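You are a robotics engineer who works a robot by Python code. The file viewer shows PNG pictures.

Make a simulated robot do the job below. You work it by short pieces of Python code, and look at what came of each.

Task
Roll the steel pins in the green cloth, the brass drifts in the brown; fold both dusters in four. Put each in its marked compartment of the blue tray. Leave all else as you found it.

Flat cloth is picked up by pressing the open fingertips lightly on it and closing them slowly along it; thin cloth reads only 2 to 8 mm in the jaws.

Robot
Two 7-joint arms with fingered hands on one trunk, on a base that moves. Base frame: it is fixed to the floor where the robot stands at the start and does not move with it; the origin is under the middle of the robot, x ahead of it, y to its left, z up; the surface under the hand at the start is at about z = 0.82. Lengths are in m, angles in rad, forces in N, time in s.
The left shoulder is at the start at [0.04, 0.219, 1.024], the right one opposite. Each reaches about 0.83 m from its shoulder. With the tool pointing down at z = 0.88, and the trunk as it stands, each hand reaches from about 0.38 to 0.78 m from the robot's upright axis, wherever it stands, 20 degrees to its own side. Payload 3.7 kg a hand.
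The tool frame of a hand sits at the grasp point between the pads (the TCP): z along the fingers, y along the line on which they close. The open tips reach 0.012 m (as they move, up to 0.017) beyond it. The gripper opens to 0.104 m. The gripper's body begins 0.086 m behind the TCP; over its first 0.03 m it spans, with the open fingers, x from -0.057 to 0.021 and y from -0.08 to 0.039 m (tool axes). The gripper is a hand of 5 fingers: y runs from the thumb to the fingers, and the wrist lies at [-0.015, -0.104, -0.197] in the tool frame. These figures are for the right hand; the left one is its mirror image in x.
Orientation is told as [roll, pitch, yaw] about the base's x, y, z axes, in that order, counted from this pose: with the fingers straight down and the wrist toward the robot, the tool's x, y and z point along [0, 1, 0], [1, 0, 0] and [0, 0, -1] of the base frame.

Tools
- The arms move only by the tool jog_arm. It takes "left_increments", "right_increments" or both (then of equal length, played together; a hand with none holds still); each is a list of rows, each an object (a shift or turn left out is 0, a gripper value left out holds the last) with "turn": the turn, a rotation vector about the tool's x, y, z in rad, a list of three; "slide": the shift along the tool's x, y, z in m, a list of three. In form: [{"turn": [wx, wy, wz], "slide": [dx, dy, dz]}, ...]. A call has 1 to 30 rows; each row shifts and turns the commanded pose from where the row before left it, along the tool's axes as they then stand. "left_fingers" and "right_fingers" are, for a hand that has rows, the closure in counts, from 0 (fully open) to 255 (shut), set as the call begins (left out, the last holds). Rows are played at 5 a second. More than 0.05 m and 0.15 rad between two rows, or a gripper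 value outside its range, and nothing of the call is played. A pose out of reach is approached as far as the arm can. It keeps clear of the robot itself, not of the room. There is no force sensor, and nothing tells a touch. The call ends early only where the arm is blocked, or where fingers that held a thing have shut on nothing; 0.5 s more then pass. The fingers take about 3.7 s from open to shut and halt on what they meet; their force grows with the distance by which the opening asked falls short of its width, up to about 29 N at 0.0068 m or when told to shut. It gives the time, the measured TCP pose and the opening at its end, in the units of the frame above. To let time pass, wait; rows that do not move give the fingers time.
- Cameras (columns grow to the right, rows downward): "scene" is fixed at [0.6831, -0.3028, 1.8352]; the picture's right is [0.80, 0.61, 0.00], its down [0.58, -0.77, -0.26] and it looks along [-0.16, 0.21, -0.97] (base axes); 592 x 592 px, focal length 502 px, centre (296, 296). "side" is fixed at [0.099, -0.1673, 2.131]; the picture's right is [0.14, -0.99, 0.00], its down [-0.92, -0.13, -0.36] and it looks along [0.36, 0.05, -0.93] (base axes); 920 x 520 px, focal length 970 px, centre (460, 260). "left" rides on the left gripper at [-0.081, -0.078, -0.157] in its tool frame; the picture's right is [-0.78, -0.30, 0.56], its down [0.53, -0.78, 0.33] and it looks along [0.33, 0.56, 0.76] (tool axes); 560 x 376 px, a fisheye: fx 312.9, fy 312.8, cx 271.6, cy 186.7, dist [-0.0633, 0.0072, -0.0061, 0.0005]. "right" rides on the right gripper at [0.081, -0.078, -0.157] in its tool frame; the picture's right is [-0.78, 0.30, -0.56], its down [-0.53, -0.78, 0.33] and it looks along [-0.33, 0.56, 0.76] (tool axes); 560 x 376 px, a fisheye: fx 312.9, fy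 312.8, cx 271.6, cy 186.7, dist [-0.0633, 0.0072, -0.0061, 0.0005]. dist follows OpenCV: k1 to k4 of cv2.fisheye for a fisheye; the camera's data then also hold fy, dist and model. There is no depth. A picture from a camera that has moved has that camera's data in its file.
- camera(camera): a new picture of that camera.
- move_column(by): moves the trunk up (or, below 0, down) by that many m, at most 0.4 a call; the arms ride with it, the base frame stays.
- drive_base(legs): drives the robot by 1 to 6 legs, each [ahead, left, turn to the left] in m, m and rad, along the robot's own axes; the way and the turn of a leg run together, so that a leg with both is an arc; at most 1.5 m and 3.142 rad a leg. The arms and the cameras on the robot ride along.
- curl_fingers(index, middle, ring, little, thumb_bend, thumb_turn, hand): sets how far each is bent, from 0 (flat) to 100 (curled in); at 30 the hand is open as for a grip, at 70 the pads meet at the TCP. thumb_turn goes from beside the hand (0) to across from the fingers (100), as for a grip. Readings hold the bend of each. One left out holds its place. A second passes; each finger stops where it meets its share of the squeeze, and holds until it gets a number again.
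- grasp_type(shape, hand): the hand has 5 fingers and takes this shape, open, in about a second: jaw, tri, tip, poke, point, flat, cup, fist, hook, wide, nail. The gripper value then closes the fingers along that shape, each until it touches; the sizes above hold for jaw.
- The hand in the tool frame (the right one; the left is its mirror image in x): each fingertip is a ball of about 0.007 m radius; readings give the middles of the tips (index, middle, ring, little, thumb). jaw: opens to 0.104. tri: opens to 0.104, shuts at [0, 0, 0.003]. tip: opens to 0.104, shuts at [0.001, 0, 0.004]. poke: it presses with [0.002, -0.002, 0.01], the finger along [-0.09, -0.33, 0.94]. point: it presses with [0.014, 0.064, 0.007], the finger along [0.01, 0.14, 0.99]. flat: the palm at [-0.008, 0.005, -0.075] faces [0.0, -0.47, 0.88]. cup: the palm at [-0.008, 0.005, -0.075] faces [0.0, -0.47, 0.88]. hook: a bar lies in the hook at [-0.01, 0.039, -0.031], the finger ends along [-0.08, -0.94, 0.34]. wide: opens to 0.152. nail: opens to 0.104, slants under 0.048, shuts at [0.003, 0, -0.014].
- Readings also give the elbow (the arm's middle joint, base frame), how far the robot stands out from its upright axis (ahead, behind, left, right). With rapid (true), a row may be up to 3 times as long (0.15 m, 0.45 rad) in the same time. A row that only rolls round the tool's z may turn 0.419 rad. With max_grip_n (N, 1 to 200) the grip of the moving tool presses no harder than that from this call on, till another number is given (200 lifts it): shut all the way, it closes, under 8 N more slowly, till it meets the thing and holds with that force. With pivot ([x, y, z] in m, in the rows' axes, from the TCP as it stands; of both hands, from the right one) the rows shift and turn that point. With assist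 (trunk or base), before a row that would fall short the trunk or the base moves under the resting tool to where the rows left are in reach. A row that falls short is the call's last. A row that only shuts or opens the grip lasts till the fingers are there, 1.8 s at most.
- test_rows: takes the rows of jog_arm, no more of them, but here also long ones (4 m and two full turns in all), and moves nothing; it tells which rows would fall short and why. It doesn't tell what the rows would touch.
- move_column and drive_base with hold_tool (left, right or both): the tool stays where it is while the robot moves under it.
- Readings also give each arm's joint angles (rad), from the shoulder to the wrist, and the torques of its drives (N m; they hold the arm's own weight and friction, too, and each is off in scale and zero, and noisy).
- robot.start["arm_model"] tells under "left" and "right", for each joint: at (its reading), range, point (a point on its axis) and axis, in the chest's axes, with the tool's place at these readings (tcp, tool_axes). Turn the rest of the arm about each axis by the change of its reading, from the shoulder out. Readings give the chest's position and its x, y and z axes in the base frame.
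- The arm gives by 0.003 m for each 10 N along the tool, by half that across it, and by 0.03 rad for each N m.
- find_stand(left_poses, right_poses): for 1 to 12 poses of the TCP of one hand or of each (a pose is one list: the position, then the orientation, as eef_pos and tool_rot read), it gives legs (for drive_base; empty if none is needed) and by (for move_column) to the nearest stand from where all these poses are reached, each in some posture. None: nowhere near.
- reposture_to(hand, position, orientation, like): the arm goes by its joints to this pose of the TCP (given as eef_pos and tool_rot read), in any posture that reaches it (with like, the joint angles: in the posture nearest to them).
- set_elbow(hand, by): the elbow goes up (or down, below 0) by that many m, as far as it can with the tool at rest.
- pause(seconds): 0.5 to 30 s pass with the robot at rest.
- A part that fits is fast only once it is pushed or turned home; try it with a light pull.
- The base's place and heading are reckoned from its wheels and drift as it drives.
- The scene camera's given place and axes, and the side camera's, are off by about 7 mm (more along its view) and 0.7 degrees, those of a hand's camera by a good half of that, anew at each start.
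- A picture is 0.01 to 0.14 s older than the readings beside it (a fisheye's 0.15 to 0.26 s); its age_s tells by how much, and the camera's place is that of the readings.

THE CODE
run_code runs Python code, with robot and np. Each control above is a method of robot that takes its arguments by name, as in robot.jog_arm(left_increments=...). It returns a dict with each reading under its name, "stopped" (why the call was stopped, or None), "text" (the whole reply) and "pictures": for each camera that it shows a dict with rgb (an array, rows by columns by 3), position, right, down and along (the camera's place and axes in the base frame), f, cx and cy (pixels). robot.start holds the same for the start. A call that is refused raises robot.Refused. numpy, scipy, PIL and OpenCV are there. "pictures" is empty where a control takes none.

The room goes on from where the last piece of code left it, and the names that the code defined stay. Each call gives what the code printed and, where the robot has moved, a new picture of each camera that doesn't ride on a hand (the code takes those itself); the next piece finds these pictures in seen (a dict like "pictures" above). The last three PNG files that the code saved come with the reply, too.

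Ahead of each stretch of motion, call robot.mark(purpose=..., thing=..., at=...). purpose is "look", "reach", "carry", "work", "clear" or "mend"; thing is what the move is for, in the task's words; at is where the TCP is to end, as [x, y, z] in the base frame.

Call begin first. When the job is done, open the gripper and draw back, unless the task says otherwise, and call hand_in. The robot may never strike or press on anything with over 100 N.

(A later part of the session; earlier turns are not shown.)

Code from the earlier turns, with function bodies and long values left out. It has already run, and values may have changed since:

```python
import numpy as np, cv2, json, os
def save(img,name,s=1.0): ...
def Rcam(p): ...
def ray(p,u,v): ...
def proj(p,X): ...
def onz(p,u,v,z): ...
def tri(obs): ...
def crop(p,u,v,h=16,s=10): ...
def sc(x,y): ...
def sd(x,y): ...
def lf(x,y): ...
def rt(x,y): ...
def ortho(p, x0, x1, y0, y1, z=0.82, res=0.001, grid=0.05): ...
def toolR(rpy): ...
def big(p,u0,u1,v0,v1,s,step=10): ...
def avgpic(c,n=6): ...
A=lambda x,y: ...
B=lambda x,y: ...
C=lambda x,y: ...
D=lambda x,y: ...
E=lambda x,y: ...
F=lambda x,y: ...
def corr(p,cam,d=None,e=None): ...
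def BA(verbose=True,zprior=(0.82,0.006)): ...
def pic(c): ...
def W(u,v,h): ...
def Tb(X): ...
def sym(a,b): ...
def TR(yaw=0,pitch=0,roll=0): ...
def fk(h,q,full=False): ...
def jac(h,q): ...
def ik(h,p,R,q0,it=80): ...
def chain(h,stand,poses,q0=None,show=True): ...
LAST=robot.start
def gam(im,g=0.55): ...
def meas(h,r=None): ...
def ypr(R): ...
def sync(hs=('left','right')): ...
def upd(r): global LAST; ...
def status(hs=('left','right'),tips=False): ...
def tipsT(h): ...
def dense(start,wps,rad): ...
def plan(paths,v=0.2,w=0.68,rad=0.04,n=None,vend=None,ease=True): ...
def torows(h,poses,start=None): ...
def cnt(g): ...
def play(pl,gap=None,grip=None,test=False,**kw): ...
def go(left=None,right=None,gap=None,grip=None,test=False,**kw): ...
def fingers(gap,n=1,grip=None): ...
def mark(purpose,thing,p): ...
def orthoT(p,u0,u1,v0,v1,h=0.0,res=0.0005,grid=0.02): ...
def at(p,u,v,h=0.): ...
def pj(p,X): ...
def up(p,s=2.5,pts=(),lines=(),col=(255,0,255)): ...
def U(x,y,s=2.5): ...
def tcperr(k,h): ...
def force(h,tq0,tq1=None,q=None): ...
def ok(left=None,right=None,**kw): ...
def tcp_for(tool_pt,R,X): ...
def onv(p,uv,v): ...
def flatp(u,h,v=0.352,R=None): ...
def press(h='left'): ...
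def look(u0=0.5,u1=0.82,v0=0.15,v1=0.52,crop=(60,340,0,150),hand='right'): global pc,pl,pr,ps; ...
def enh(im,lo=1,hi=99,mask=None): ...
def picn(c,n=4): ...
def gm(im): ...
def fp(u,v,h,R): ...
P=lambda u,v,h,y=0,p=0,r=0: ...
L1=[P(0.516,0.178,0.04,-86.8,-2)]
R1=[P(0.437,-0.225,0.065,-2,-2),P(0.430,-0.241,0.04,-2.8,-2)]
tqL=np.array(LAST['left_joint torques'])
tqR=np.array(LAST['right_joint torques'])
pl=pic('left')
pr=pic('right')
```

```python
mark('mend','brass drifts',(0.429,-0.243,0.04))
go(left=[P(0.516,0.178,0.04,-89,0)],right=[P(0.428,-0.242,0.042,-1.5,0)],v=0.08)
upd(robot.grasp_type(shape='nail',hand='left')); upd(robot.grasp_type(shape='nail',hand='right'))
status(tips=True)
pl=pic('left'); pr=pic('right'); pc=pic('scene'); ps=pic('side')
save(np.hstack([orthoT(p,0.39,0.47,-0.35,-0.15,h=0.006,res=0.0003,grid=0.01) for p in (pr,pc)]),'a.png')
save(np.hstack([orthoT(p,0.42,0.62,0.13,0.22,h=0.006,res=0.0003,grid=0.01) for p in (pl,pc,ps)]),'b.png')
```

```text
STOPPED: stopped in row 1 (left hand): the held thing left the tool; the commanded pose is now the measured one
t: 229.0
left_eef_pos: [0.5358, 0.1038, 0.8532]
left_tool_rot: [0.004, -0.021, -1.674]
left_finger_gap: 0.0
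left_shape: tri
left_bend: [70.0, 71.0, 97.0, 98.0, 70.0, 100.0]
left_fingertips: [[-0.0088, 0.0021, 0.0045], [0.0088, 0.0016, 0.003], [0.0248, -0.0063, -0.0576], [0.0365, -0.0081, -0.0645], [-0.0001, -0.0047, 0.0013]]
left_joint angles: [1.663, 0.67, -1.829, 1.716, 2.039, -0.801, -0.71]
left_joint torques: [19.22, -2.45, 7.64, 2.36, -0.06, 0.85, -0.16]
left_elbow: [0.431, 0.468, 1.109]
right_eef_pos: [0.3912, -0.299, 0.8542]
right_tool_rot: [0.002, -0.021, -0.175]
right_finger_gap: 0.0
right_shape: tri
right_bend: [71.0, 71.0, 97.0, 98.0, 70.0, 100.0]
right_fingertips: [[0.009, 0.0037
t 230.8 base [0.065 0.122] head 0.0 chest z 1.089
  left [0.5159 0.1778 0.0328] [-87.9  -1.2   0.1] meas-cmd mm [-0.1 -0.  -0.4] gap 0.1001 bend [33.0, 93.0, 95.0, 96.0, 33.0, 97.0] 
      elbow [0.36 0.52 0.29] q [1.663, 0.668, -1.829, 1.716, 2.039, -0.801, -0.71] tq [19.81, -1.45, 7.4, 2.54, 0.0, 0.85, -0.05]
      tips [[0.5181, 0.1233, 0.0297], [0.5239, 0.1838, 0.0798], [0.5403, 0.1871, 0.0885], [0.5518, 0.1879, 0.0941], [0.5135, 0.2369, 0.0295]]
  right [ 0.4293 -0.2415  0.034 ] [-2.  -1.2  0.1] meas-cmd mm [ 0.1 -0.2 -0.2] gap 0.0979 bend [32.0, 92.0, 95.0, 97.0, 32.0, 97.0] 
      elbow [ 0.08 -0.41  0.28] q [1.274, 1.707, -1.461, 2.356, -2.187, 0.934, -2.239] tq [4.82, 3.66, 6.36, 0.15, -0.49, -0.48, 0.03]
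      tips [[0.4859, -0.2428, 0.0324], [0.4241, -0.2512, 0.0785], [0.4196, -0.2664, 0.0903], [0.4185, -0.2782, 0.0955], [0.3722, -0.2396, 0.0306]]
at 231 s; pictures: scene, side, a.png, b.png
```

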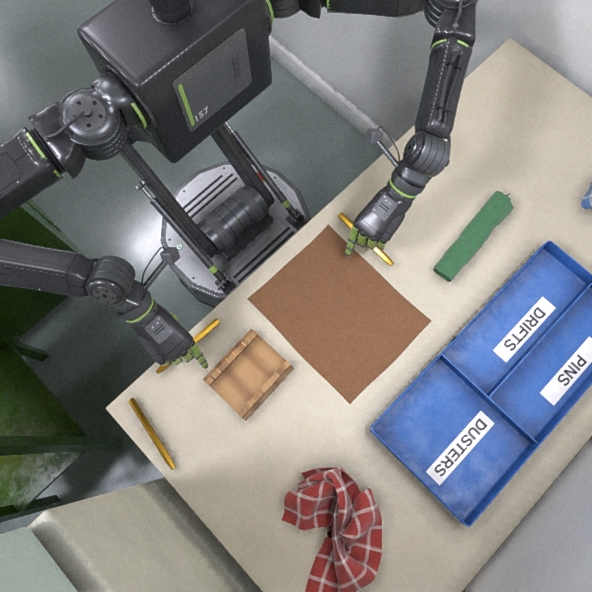

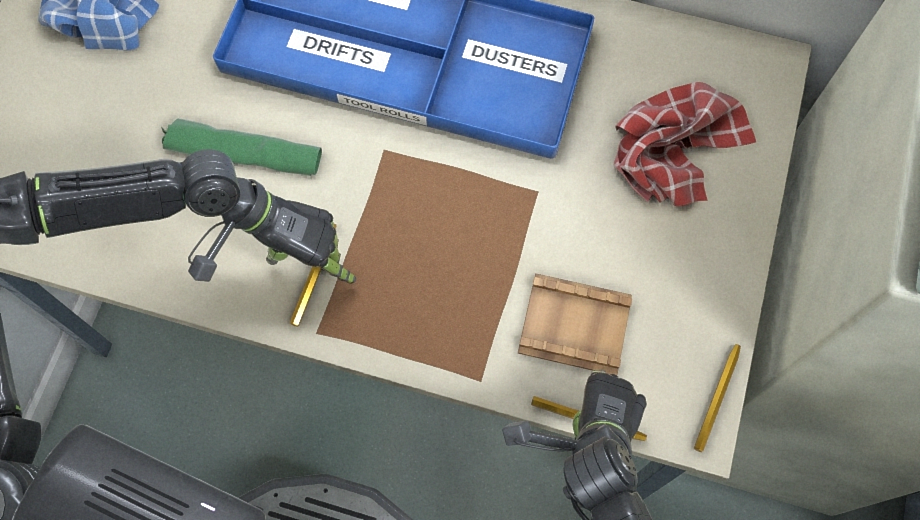

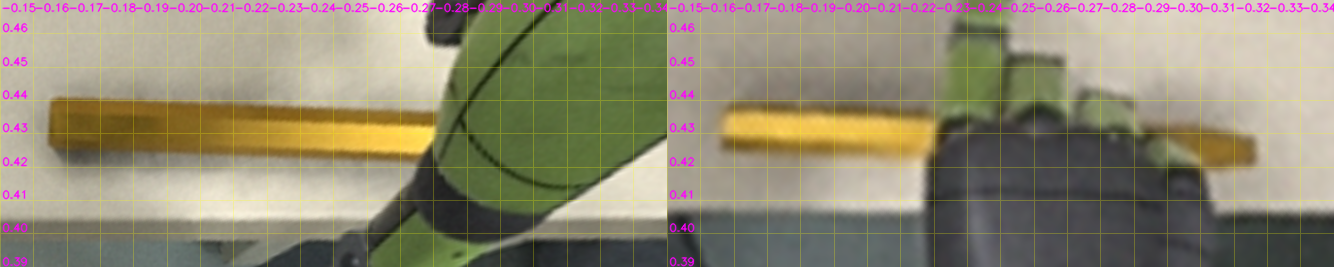

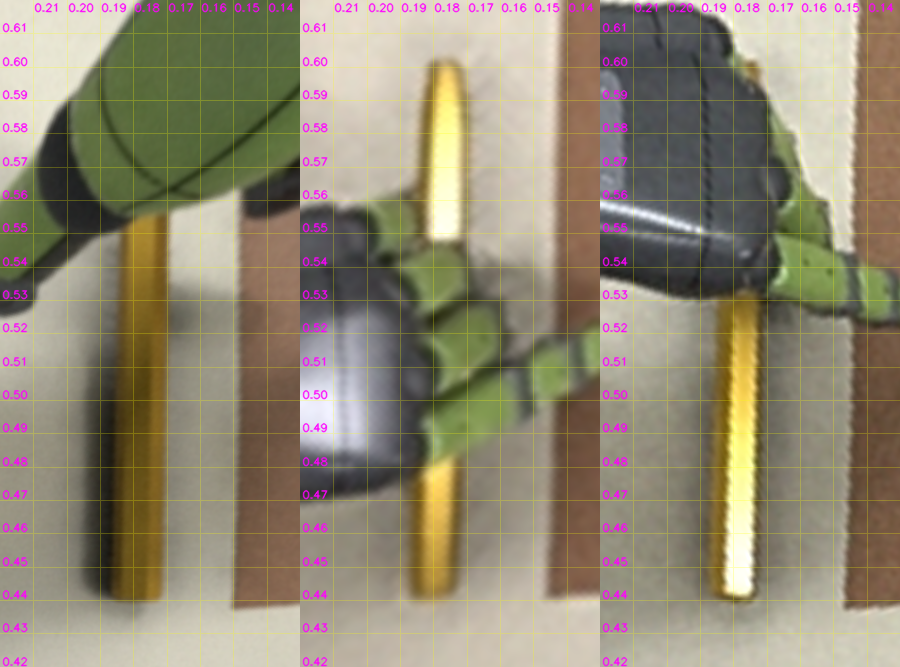

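```python
go(left=[P(0.5155,0.1773,0.024,-91.1,0)],right=[P(0.4305,-0.2425,0.025,-2.1,0)],gap={'left':0.024,'right':0.024},n=15)
status(tips=True)
print(LAST['left_fingertips'],LAST['right_fingertips'])
pl=pic('left'); pr=pic('right')
save(np.hstack([pl['rgb'][150:340,170:420],pr['rgb'][150:340,140:390]]),'c.png',2.8)
```

```text
t 234.3 base [0.065 0.122] head 0.0 chest z 1.089
  left [0.5157 0.1775 0.0244] [-91.   -0.1  -0.2] meas-cmd mm [0.2 0.2 0.4] gap 0.024 bend [72.0, 93.0, 95.0, 96.0, 50.0, 100.0] 
      elbow [0.37 0.52 0.28] q [1.639, 0.646, -1.817, 1.679, 2.053, -0.843, -0.775] tq [20.29, -2.17, 7.04, 2.65, -0.07, 0.8, -0.19]
      tips [[0.5128, 0.1584, 0.0382], [0.5242, 0.1821, 0.0715], [0.5402, 0.1839, 0.08], [0.5524, 0.1845, 0.0857], [0.5128, 0.1976, 0.0392]]
  right [ 0.4308 -0.2434  0.0256] [-2.   0.  -0.1] meas-cmd mm [ 0.3 -0.9  0.6] gap 0.0235 bend [71.0, 93.0, 95.0, 96.0, 50.0, 100.0] 
      elbow [ 0.08 -0.41  0.28] q [1.26, 1.688, -1.468, 2.334, -2.189, 0.935, -2.246] tq [4.86, 3.54, 6.26, 0.21, -0.46, -0.46, 0.0]
      tips [[0.4504, -0.2421, 0.0389], [0.4263, -0.2521, 0.0718], [0.4226, -0.2677, 0.0804], [0.4217, -0.2794, 0.0876], [0.4113, -0.2406, 0.041]]
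[[-0.0027, 0.0191, -0.0138], [0.0083, -0.0047, -0.0471], [0.0242, -0.0067, -0.0557], [0.0364, -0.0075, -0.0614], [-0.0033, -0.02, -0.0148]] [[0.0019, 0.0195, -0.0133], [-0.009, -0.0042, -0.0462], [-0.0247, -0.0074, -0.0548], [-0.0365, -0.0078, -0.0619], [0.002, -0.0196, -0.0154]]
at 234 s; pictures: scene, side, c.png
```

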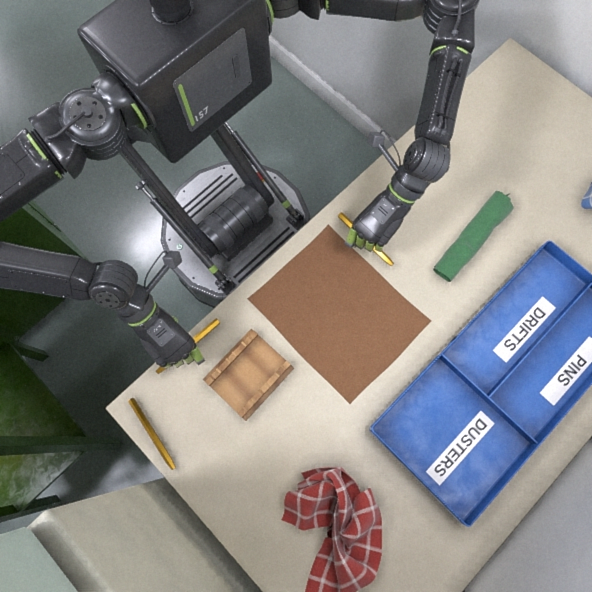

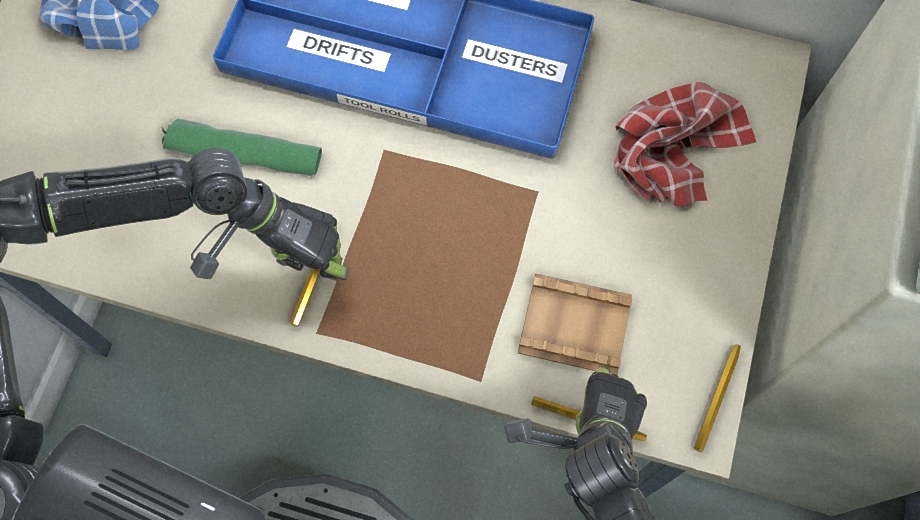

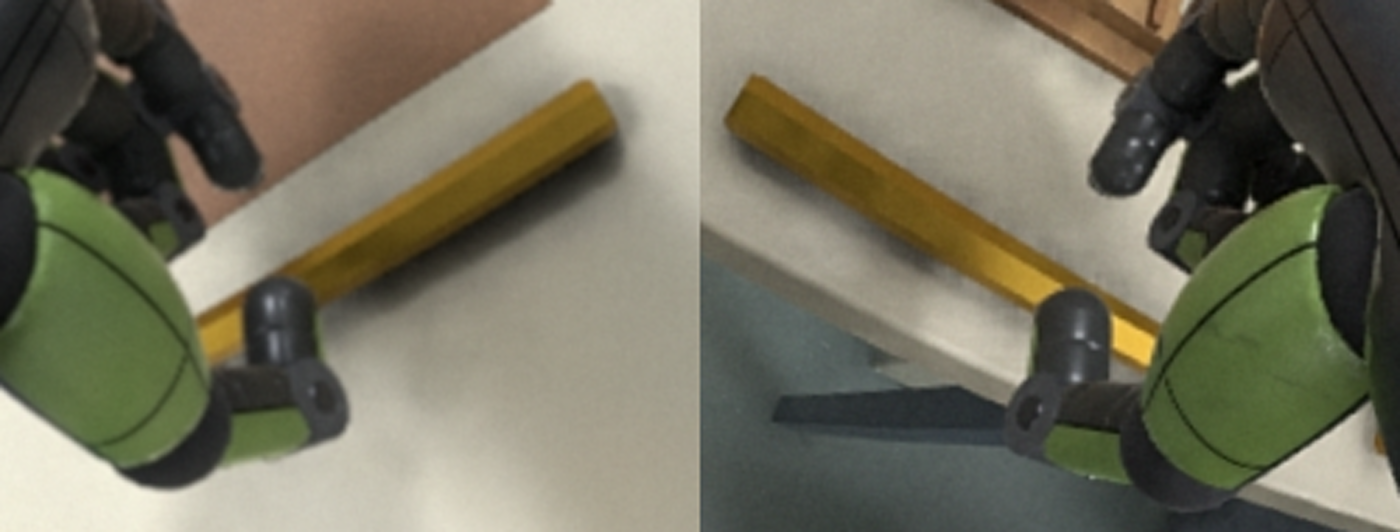

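```python
go(left=[P(0.5183,0.1773,0.004,-91.1,0),P(0.5183,0.1773,-0.0060,-91.1,0)],right=[P(0.4305,-0.2425,0.005,-2.1,0),P(0.4305,-0.2425,-0.0050,-2.1,0)],v=0.05,vend=0.025)
status(tips=True)
print(np.round(force('left',tqL),1),np.round(force('right',tqR),1))
fingers({'left':0.0,'right':0.0},n=1,grip=5)
status(tips=True)
pl=pic('left'); pr=pic('right')
save(np.hstack([pl['rgb'][140:330,170:420],pr['rgb'][140:330,140:390]]),'c.png',2.8)
```

```text
t 235.5 base [0.065 0.122] head 0.0 chest z 1.089
  left [ 0.5187  0.1776 -0.0058] [-91.   -0.1  -0.2] meas-cmd mm [0.4 0.3 0.2] gap 0.024 bend [72.0, 93.0, 95.0, 96.0, 50.0, 100.0] 
      elbow [0.37 0.51 0.26] q [1.573, 0.63, -1.822, 1.644, 2.023, -0.812, -0.81] tq [20.23, -1.58, 8.1, 2.95, 0.01, 0.85, -0.24]
      tips [[0.5158, 0.1586, 0.008], [0.5273, 0.1822, 0.0413], [0.5432, 0.184, 0.0498], [0.5554, 0.1846, 0.0555], [0.5158, 0.1977, 0.009]]
  right [ 0.431  -0.2426 -0.0045] [-2.   0.  -0.1] meas-cmd mm [ 0.5 -0.1  0.5] gap 0.0238 bend [72.0, 93.0, 95.0, 96.0, 50.0, 100.0] 
      elbow [ 0.09 -0.41  0.27] q [1.199, 1.662, -1.527, 2.309, -2.314, 0.867, -2.169] tq [4.65, 4.26, 5.89, 0.17, -0.37, -0.36, -0.04]
      tips [[0.4501, -0.2402, 0.0095], [0.4265, -0.2514, 0.0417], [0.4228, -0.2669, 0.0503], [0.4219, -0.2787, 0.0575], [0.4115, -0.2399, 0.0109]]
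[ 0.1  1.3 -0.2] [ 1.6  0.8 -1. ]
t 237.6 base [0.065 0.122] head 0.0 chest z 1.089
  left [ 0.5186  0.1775 -0.0051] [-91.   -0.1  -0.1] meas-cmd mm [0.3 0.2 0.9] gap 0.0091 bend [74.0, 100.0, 100.0, 100.0, 50.0, 100.0] 
      elbow [0.37 0.51 0.26] q [1.573, 0.63, -1.822, 1.644, 2.023, -0.81, -0.808] tq [18.84, -1.85, 5.82, 2.77, -0.2, 0.48, -0.19]
      tips [[0.5154, 0.1667, 0.0093], [0.5263, 0.1811, 0.0524], [0.5431, 0.1839, 0.0594], [0.5555, 0.1831, 0.063], [0.5157, 0.1915, 0.0118]]
  right [ 0.4308 -0.2428 -0.0042] [-1.9  0.  -0.1] meas-cmd mm [ 0.3 -0.3  0.8] gap 0.0089 bend [74.0, 100.0, 100.0, 100.0, 50.0, 100.0] 
      elbow [ 0.09 -0.41  0.27] q [1.201, 1.662, -1.527, 2.309, -2.313, 0.869, -2.169] tq [4.55, 4.25, 5.62, 0.35, -0.37, -0.27, 0.0]
      tips [[0.4417, -0.2404, 0.01], [0.4271, -0.2513, 0.0527], [0.4242, -0.268, 0.0607], [0.4231, -0.2796, 0.0651], [0.4171, -0.2391, 0.0107]]
at 238 s; pictures: scene, side, c.png
```

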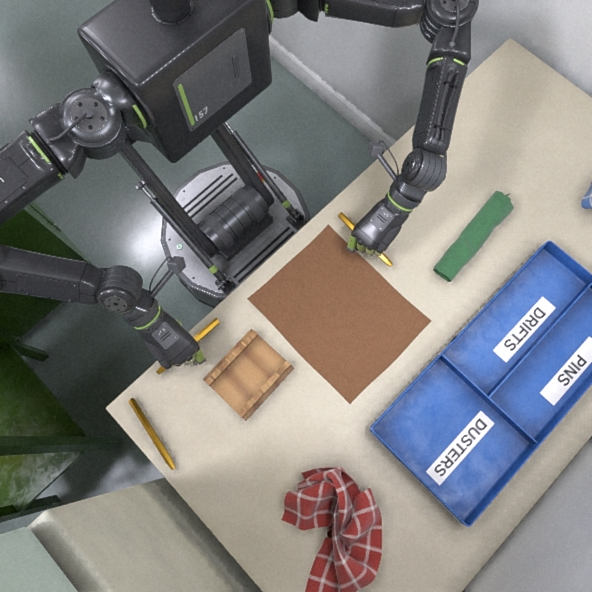

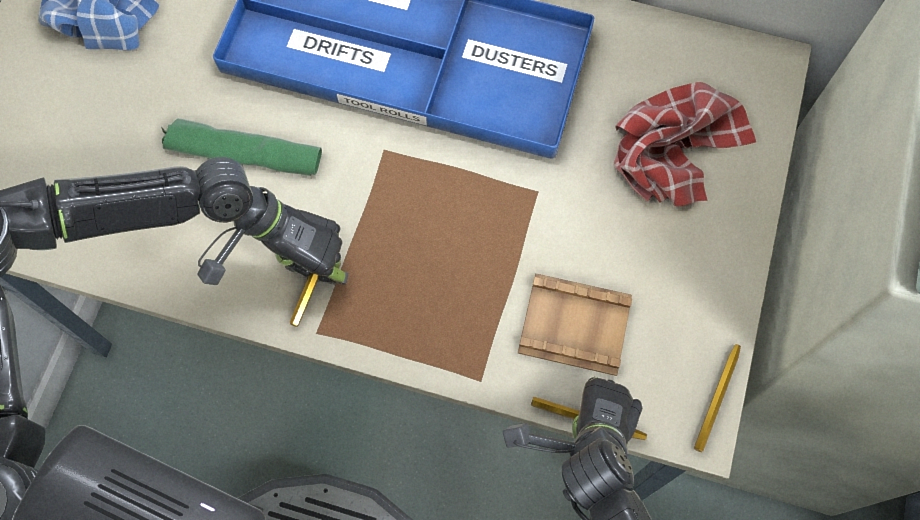

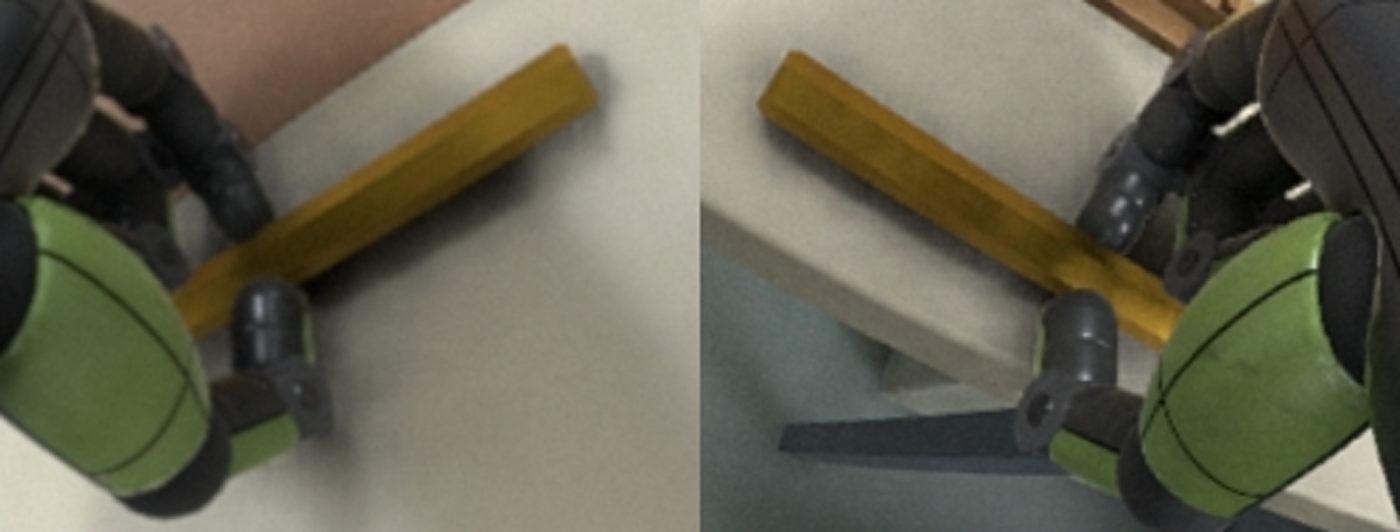

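```python
fingers({'left':0.023,'right':0.023},n=1)
tqL=np.array(LAST['left_joint torques']); tqR=np.array(LAST['right_joint torques'])
go(left=[P(0.5183,0.1773,-0.0100,-91.1,0)],right=[P(0.4305,-0.2425,-0.0095,-2.1,0)],n=2)
status(tips=True)
print(np.round(force('left',tqL),1),np.round(force('right',tqR),1))
pl=pic('left'); pr=pic('right')
save(np.hstack([pl['rgb'][140:330,170:420],pr['rgb'][140:330,140:390]]),'c.png',2.8)
```

```text
t 239.8 base [0.065 0.122] head 0.0 chest z 1.089
  left [ 0.5184  0.1777 -0.0071] [-91.   -0.4   0. ] meas-cmd mm [0.1 0.4 2.9] gap 0.024 bend [72.0, 93.0, 95.0, 96.0, 50.0, 100.0] 
      elbow [0.37 0.51 0.26] q [1.564, 0.632, -1.819, 1.641, 2.021, -0.806, -0.815] tq [15.99, -1.46, 4.46, 3.46, -0.3, 0.26, -0.23]
      tips [[0.5149, 0.1606, 0.0078], [0.5275, 0.1817, 0.0402], [0.544, 0.1847, 0.0492], [0.5543, 0.1855, 0.0547], [0.5165, 0.1969, 0.0088]]
  right [ 0.4309 -0.2432 -0.0053] [-2.  -0.4 -0.2] meas-cmd mm [ 0.4 -0.7  4.2] gap 0.0235 bend [72.0, 93.0, 95.0, 97.0, 50.0, 100.0] 
      elbow [ 0.09 -0.41  0.27] q [1.194, 1.66, -1.531, 2.307, -2.33, 0.859, -2.159] tq [2.46, 3.98, 3.5, 0.86, 0.12, -0.11, 0.0]
      tips [[0.4483, -0.2407, 0.0099], [0.4262, -0.2512, 0.0429], [0.4226, -0.2669, 0.05], [0.4217, -0.2793, 0.0571], [0.4121, -0.2396, 0.0099]]
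[1.3 0.7 7.1] [ 3.  -0.7  4.6]
at 240 s; pictures: scene, side, c.png
```

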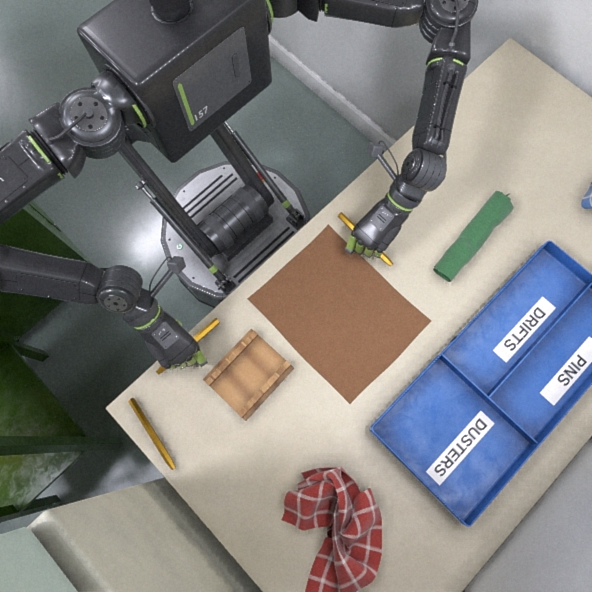

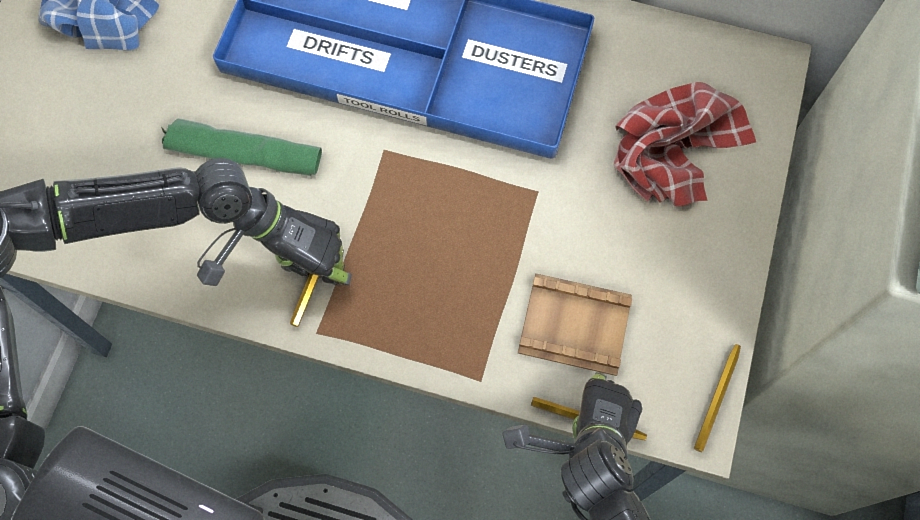

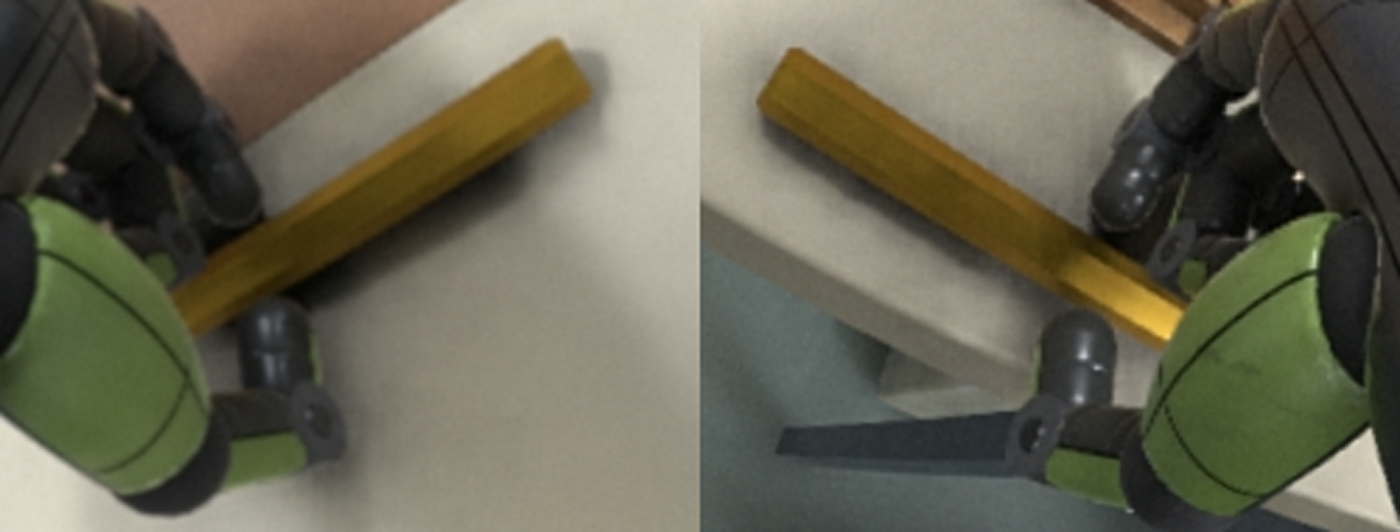

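```python
fingers({'left':0.0,'right':0.0},n=1,grip=5)
status(tips=True)
mark('carry','brass drifts',(0.4305,-0.2425,0.0065))
go(left=[P(0.5183,0.1773,0.006,-91.1,0)],right=[P(0.4305,-0.2425,0.0065,-2.1,0)],n=3,ease=False)
status(tips=True)
pl=pic('left'); pr=pic('right')
save(np.hstack([pl['rgb'][130:330,170:420],pr['rgb'][130:330,140:390]]),'c.png',2.8)
```

```text
t 241.5 base [0.065 0.122] head 0.0 chest z 1.089
  left [ 0.5185  0.1763 -0.0069] [-91.   -0.4   0. ] meas-cmd mm [ 0.2 -1.   3.1] gap 0.011 bend [75.0, 96.0, 98.0, 99.0, 50.0, 100.0] 
      elbow [0.37 0.51 0.26] q [1.566, 0.63, -1.819, 1.642, 2.021, -0.806, -0.812] tq [16.67, 0.04, 4.26, 2.67, -0.4, -0.16, -0.17]
      tips [[0.5144, 0.1663, 0.0085], [0.5275, 0.181, 0.0459], [0.544, 0.1834, 0.0523], [0.5549, 0.1826, 0.0596], [0.5168, 0.1904, 0.0089]]
  right [ 0.4317 -0.2428 -0.0054] [-2.  -0.5 -0.1] meas-cmd mm [ 1.2 -0.3  4.1] gap 0.0113 bend [75.0, 96.0, 98.0, 99.0, 50.0, 100.0] 
      elbow [ 0.09 -0.41  0.27] q [1.194, 1.66, -1.531, 2.307, -2.33, 0.859, -2.159] tq [2.09, 3.66, 3.37, 0.66, 0.19, 0.23, -0.07]
      tips [[0.4419, -0.2385, 0.0099], [0.4271, -0.2501, 0.047], [0.4232, -0.2677, 0.0545], [0.4217, -0.2779, 0.0608], [0.417, -0.2393, 0.0102]]
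t 243.4 base [0.065 0.122] head 0.0 chest z 1.092
  left [0.5194 0.1774 0.0052] [-91.   -0.1  -0.2] meas-cmd mm [ 1.1  0.1 -0.8] gap 0.0067 bend [75.0, 99.0, 100.0, 100.0, 50.0, 100.0] 
      elbow [0.37 0.51 0.27] q [1.592, 0.634, -1.824, 1.651, 2.033, -0.819, -0.803] tq [21.86, -1.91, 8.38, 2.72, 0.13, 0.73, -0.07]
      tips [[0.5153, 0.1691, 0.0188], [0.5282, 0.1803, 0.0617], [0.5446, 0.182, 0.0687], [0.5567, 0.1832, 0.0743], [0.5168, 0.1911, 0.0202]]
  right [ 0.4308 -0.2429  0.0065] [-2.   0.  -0.1] meas-cmd mm [ 0.3 -0.4  0. ] gap 0.0067 bend [75.0, 100.0, 100.0, 100.0, 50.0, 100.0] 
      elbow [ 0.09 -0.41  0.28] q [1.206, 1.67, -1.504, 2.32, -2.281, 0.887, -2.189] tq [5.7, 4.8, 6.65, 0.48, -0.53, -0.55, 0.05]
      tips [[0.44, -0.2394, 0.0195], [0.4278, -0.2504, 0.0632], [0.4252, -0.2674, 0.0706], [0.4233, -0.2797, 0.0757], [0.416, -0.2393, 0.0213]]
at 243 s; pictures: scene, side, c.png
```

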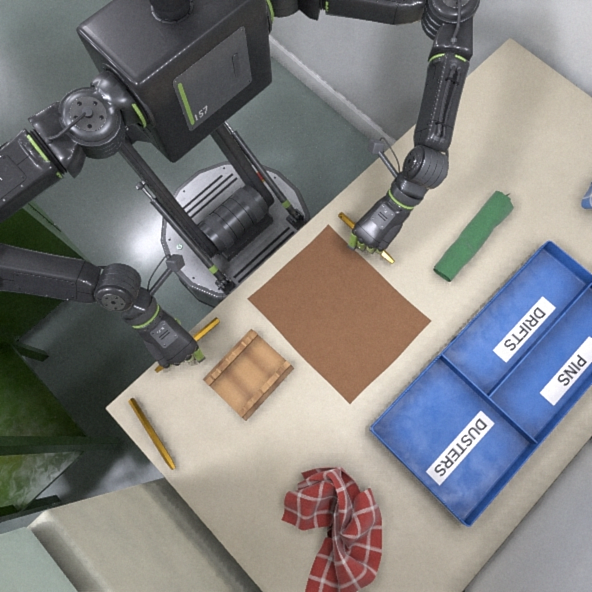

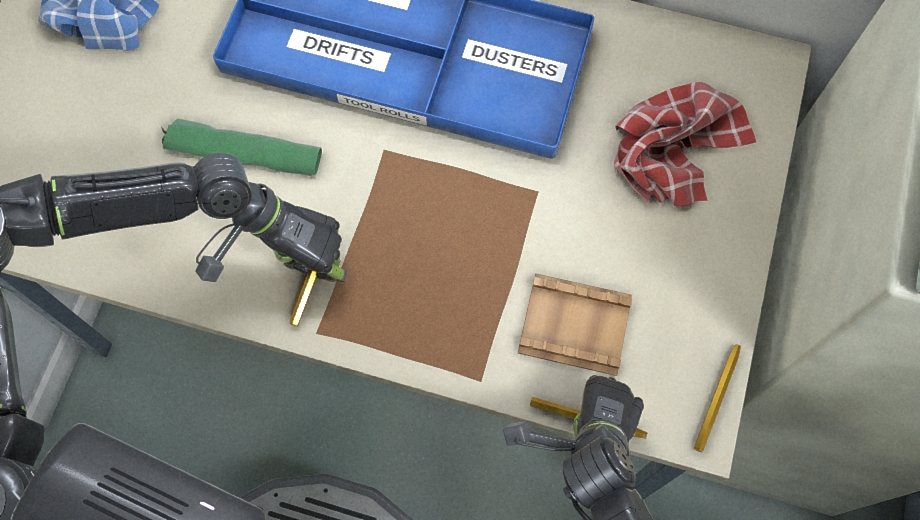

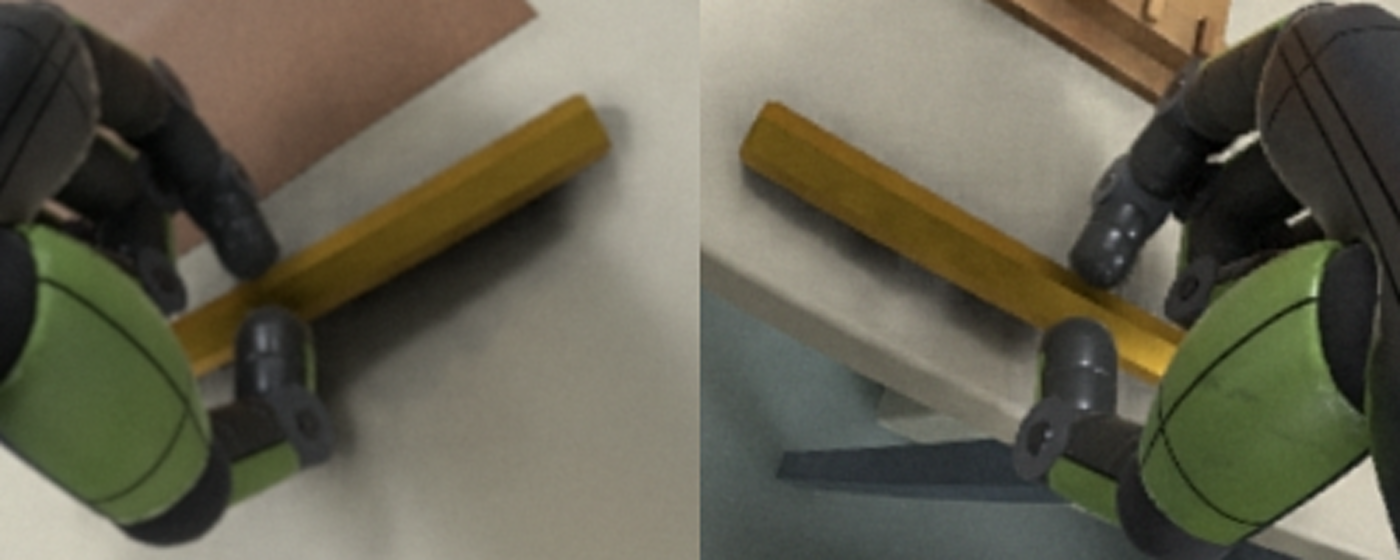

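```python
pc=picn('scene',4); ps=picn('side',4); pl=picn('left',3); pr=picn('right',3)
save(np.hstack([big(pc,325,405,200,280,8,10),big(ps,270,350,255,335,8,10)]),'a.png')
save(np.hstack([big(pc,148,228,305,385,8,10),big(ps,525,655,380,460,8,10)[:640]]),'b.png')
save(np.hstack([big(pl,230,400,150,290,4,20),big(pr,140,310,150,290,4,20)]),'c.png')
status(tips=True)
```

```text
t 243.4 base [0.065 0.122] head 0.0 chest z 1.092
  left [0.5194 0.1774 0.0052] [-91.   -0.1  -0.2] meas-cmd mm [ 1.1  0.1 -0.8] gap 0.0067 bend [75.0, 99.0, 100.0, 100.0, 50.0, 100.0] 
      elbow [0.37 0.51 0.27] q [1.592, 0.634, -1.824, 1.651, 2.033, -0.819, -0.803] tq [21.86, -1.91, 8.38, 2.72, 0.13, 0.73, -0.07]
      tips [[0.5153, 0.1691, 0.0188], [0.5282, 0.1803, 0.0617], [0.5446, 0.182, 0.0687], [0.5567, 0.1832, 0.0743], [0.5168, 0.1911, 0.0202]]
  right [ 0.4308 -0.2429  0.0065] [-2.   0.  -0.1] meas-cmd mm [ 0.3 -0.4  0. ] gap 0.0067 bend [75.0, 100.0, 100.0, 100.0, 50.0, 100.0] 
      elbow [ 0.09 -0.41  0.28] q [1.206, 1.67, -1.504, 2.32, -2.281, 0.887, -2.189] tq [5.7, 4.8, 6.65, 0.48, -0.53, -0.55, 0.05]
      tips [[0.44, -0.2394, 0.0195], [0.4278, -0.2504, 0.0632], [0.4252, -0.2674, 0.0706], [0.4233, -0.2797, 0.0757], [0.416, -0.2393, 0.0213]]
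at 243 s; pictures: a.png, b.png, c.png
```

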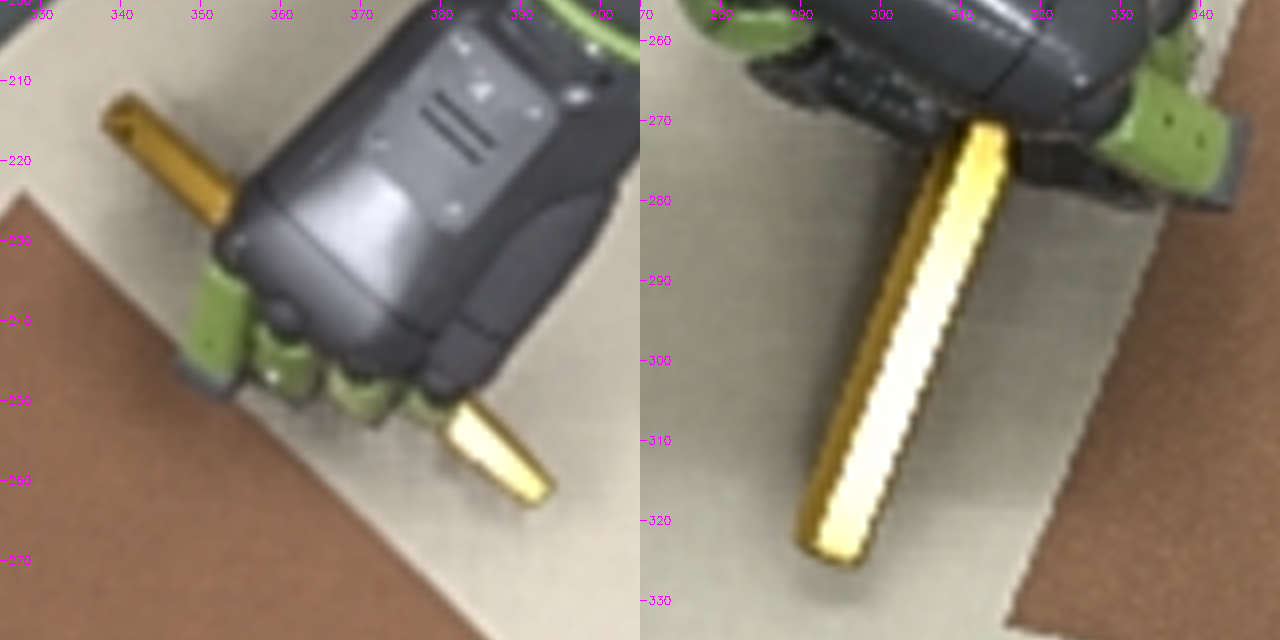

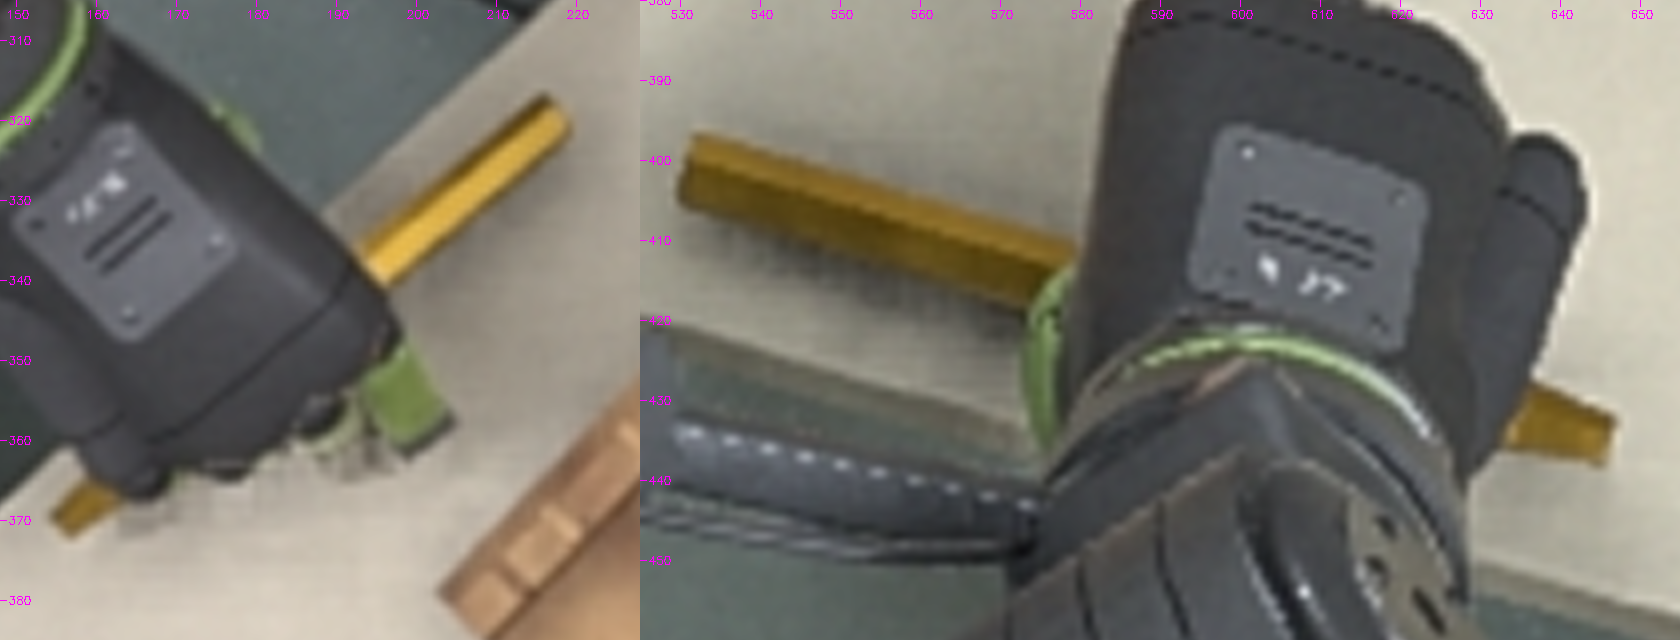

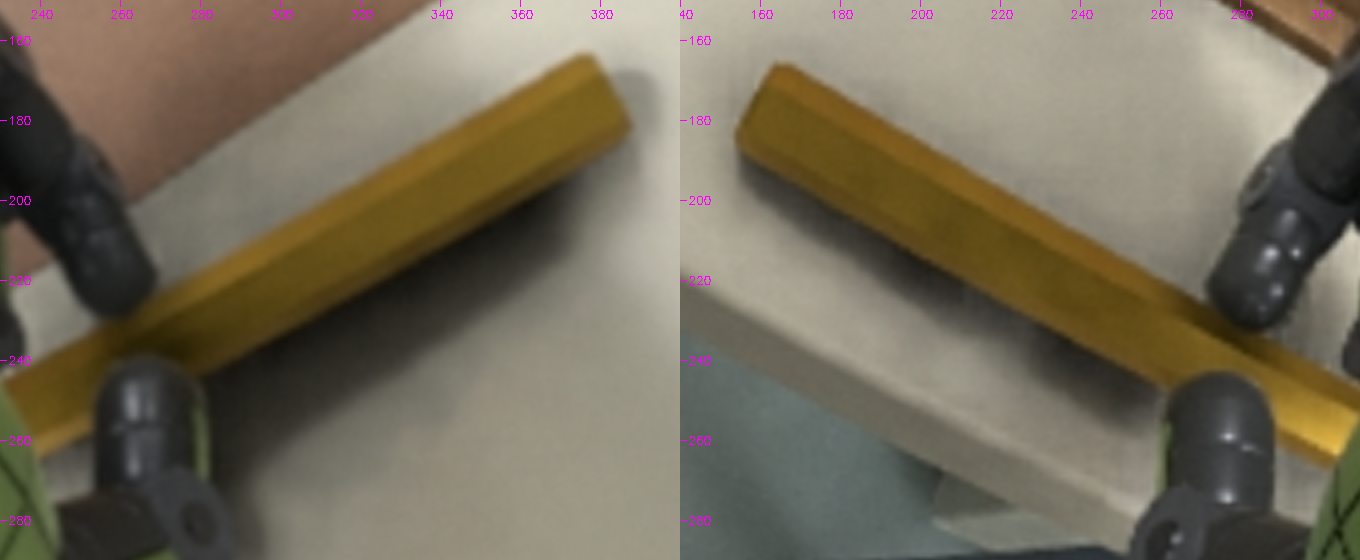

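```python
def trT(obs):
    X=tri(obs)
    X=X[0] if isinstance(X,tuple) else X
    return np.round(Tb(X),4)
print('C blunt',trT([(pc,(339.5,213.3)),(ps,(293.6,324.2)),(pl,(382,172))]), trT([(pc,(339.5,213.3)),(pl,(382,172))]),trT([(ps,(293.6,324.2)),(pl,(382,172))]))
print('A blunt',trT([(pc,(217.8,318.8)),(ps,(530.6,401.3)),(pr,(160,176))]),trT([(pc,(217.8,318.8)),(pr,(160,176))]),trT([(ps,(530.6,401.3)),(pr,(160,176))]))
print('A tip',trT([(pc,(155.6,371)),(ps,(646.3,435.2))]))
for h in (0.006,0.012,0.02,0.03): print(h,'C tip',np.round(at(pc,393,262,h),4),'A tip',np.round(at(pc,155.6,371,h),4),np.round(at(ps,646.3,435.2,h),4))
```

```text
C blunt [0.4409 0.1805 0.0077] [0.441  0.1807 0.0085] [0.4405 0.18   0.0076]
A blunt [ 0.4298 -0.165   0.0067] [ 0.4302 -0.1649  0.0077] [ 0.4291 -0.1649  0.0087]
A tip [ 0.4253 -0.3246  0.0178]
0.006 C tip [0.599  0.1817 0.006 ] A tip [ 0.4217 -0.326   0.006 ] [ 0.4283 -0.3263  0.006 ]
0.012 C tip [0.5997 0.1794 0.012 ] A tip [ 0.4234 -0.3252  0.012 ] [ 0.4269 -0.3255  0.012 ]
0.02 C tip [0.6006 0.1763 0.02  ] A tip [ 0.4258 -0.3243  0.02  ] [ 0.425  -0.3244  0.02  ]
0.03 C tip [0.6018 0.1724 0.03  ] A tip [ 0.4287 -0.3231  0.03  ] [ 0.4227 -0.3231  0.03  ]
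at 243 s; pictures: none, as the robot has not moved
```

```python
go(left=[P(0.5183,0.1773,0.022,-91.1,0)],right=[P(0.4305,-0.2425,0.0225,-2.1,0)],n=3,ease=False)
status(tips=True)
pc=picn('scene',4); ps=picn('side',4); pl=picn('left',3); pr=picn('right',3)
save(np.hstack([big(pc,325,405,200,280,8,10),big(ps,270,350,255,335,8,10)]),'a.png')
save(np.hstack([big(pc,148,228,305,385,8,10),big(ps,525,655,380,460,8,10)[:640]]),'b.png')
save(np.hstack([big(pl,230,400,150,290,4,20),big(pr,140,310,150,290,4,20)]),'c.png')
```

```text
t 244.5 base [0.065 0.122] head 0.0 chest z 1.092
  left [0.5189 0.1775 0.0214] [-91.   -0.1  -0.1] meas-cmd mm [ 0.6  0.2 -0.6] gap 0.0067 bend [75.0, 99.0, 100.0, 100.0, 50.0, 100.0] 
      elbow [0.37 0.52 0.28] q [1.616, 0.641, -1.806, 1.662, 2.042, -0.846, -0.785] tq [21.4, -1.4, 8.22, 2.27, 0.16, 0.71, -0.13]
      tips [[0.5147, 0.1692, 0.035], [0.5275, 0.1805, 0.0779], [0.544, 0.1821, 0.0849], [0.556, 0.1833, 0.0906], [0.5162, 0.1912, 0.0364]]
  right [ 0.4311 -0.2429  0.0225] [-2.   0.  -0.1] meas-cmd mm [ 0.6 -0.4  0. ] gap 0.0067 bend [75.0, 100.0, 100.0, 100.0, 50.0, 100.0] 
      elbow [ 0.09 -0.41  0.28] q [1.229, 1.682, -1.463, 2.33, -2.215, 0.92, -2.227] tq [5.14, 3.75, 6.65, -0.03, -0.49, -0.62, 0.01]
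      tips [[0.4403, -0.2394, 0.0355], [0.4281, -0.2504, 0.0792], [0.4255, -0.2674, 0.0866], [0.4237, -0.2797, 0.0917], [0.4163, -0.2394, 0.0373]]
at 244 s; pictures: scene, side, a.png, b.png, c.png
```

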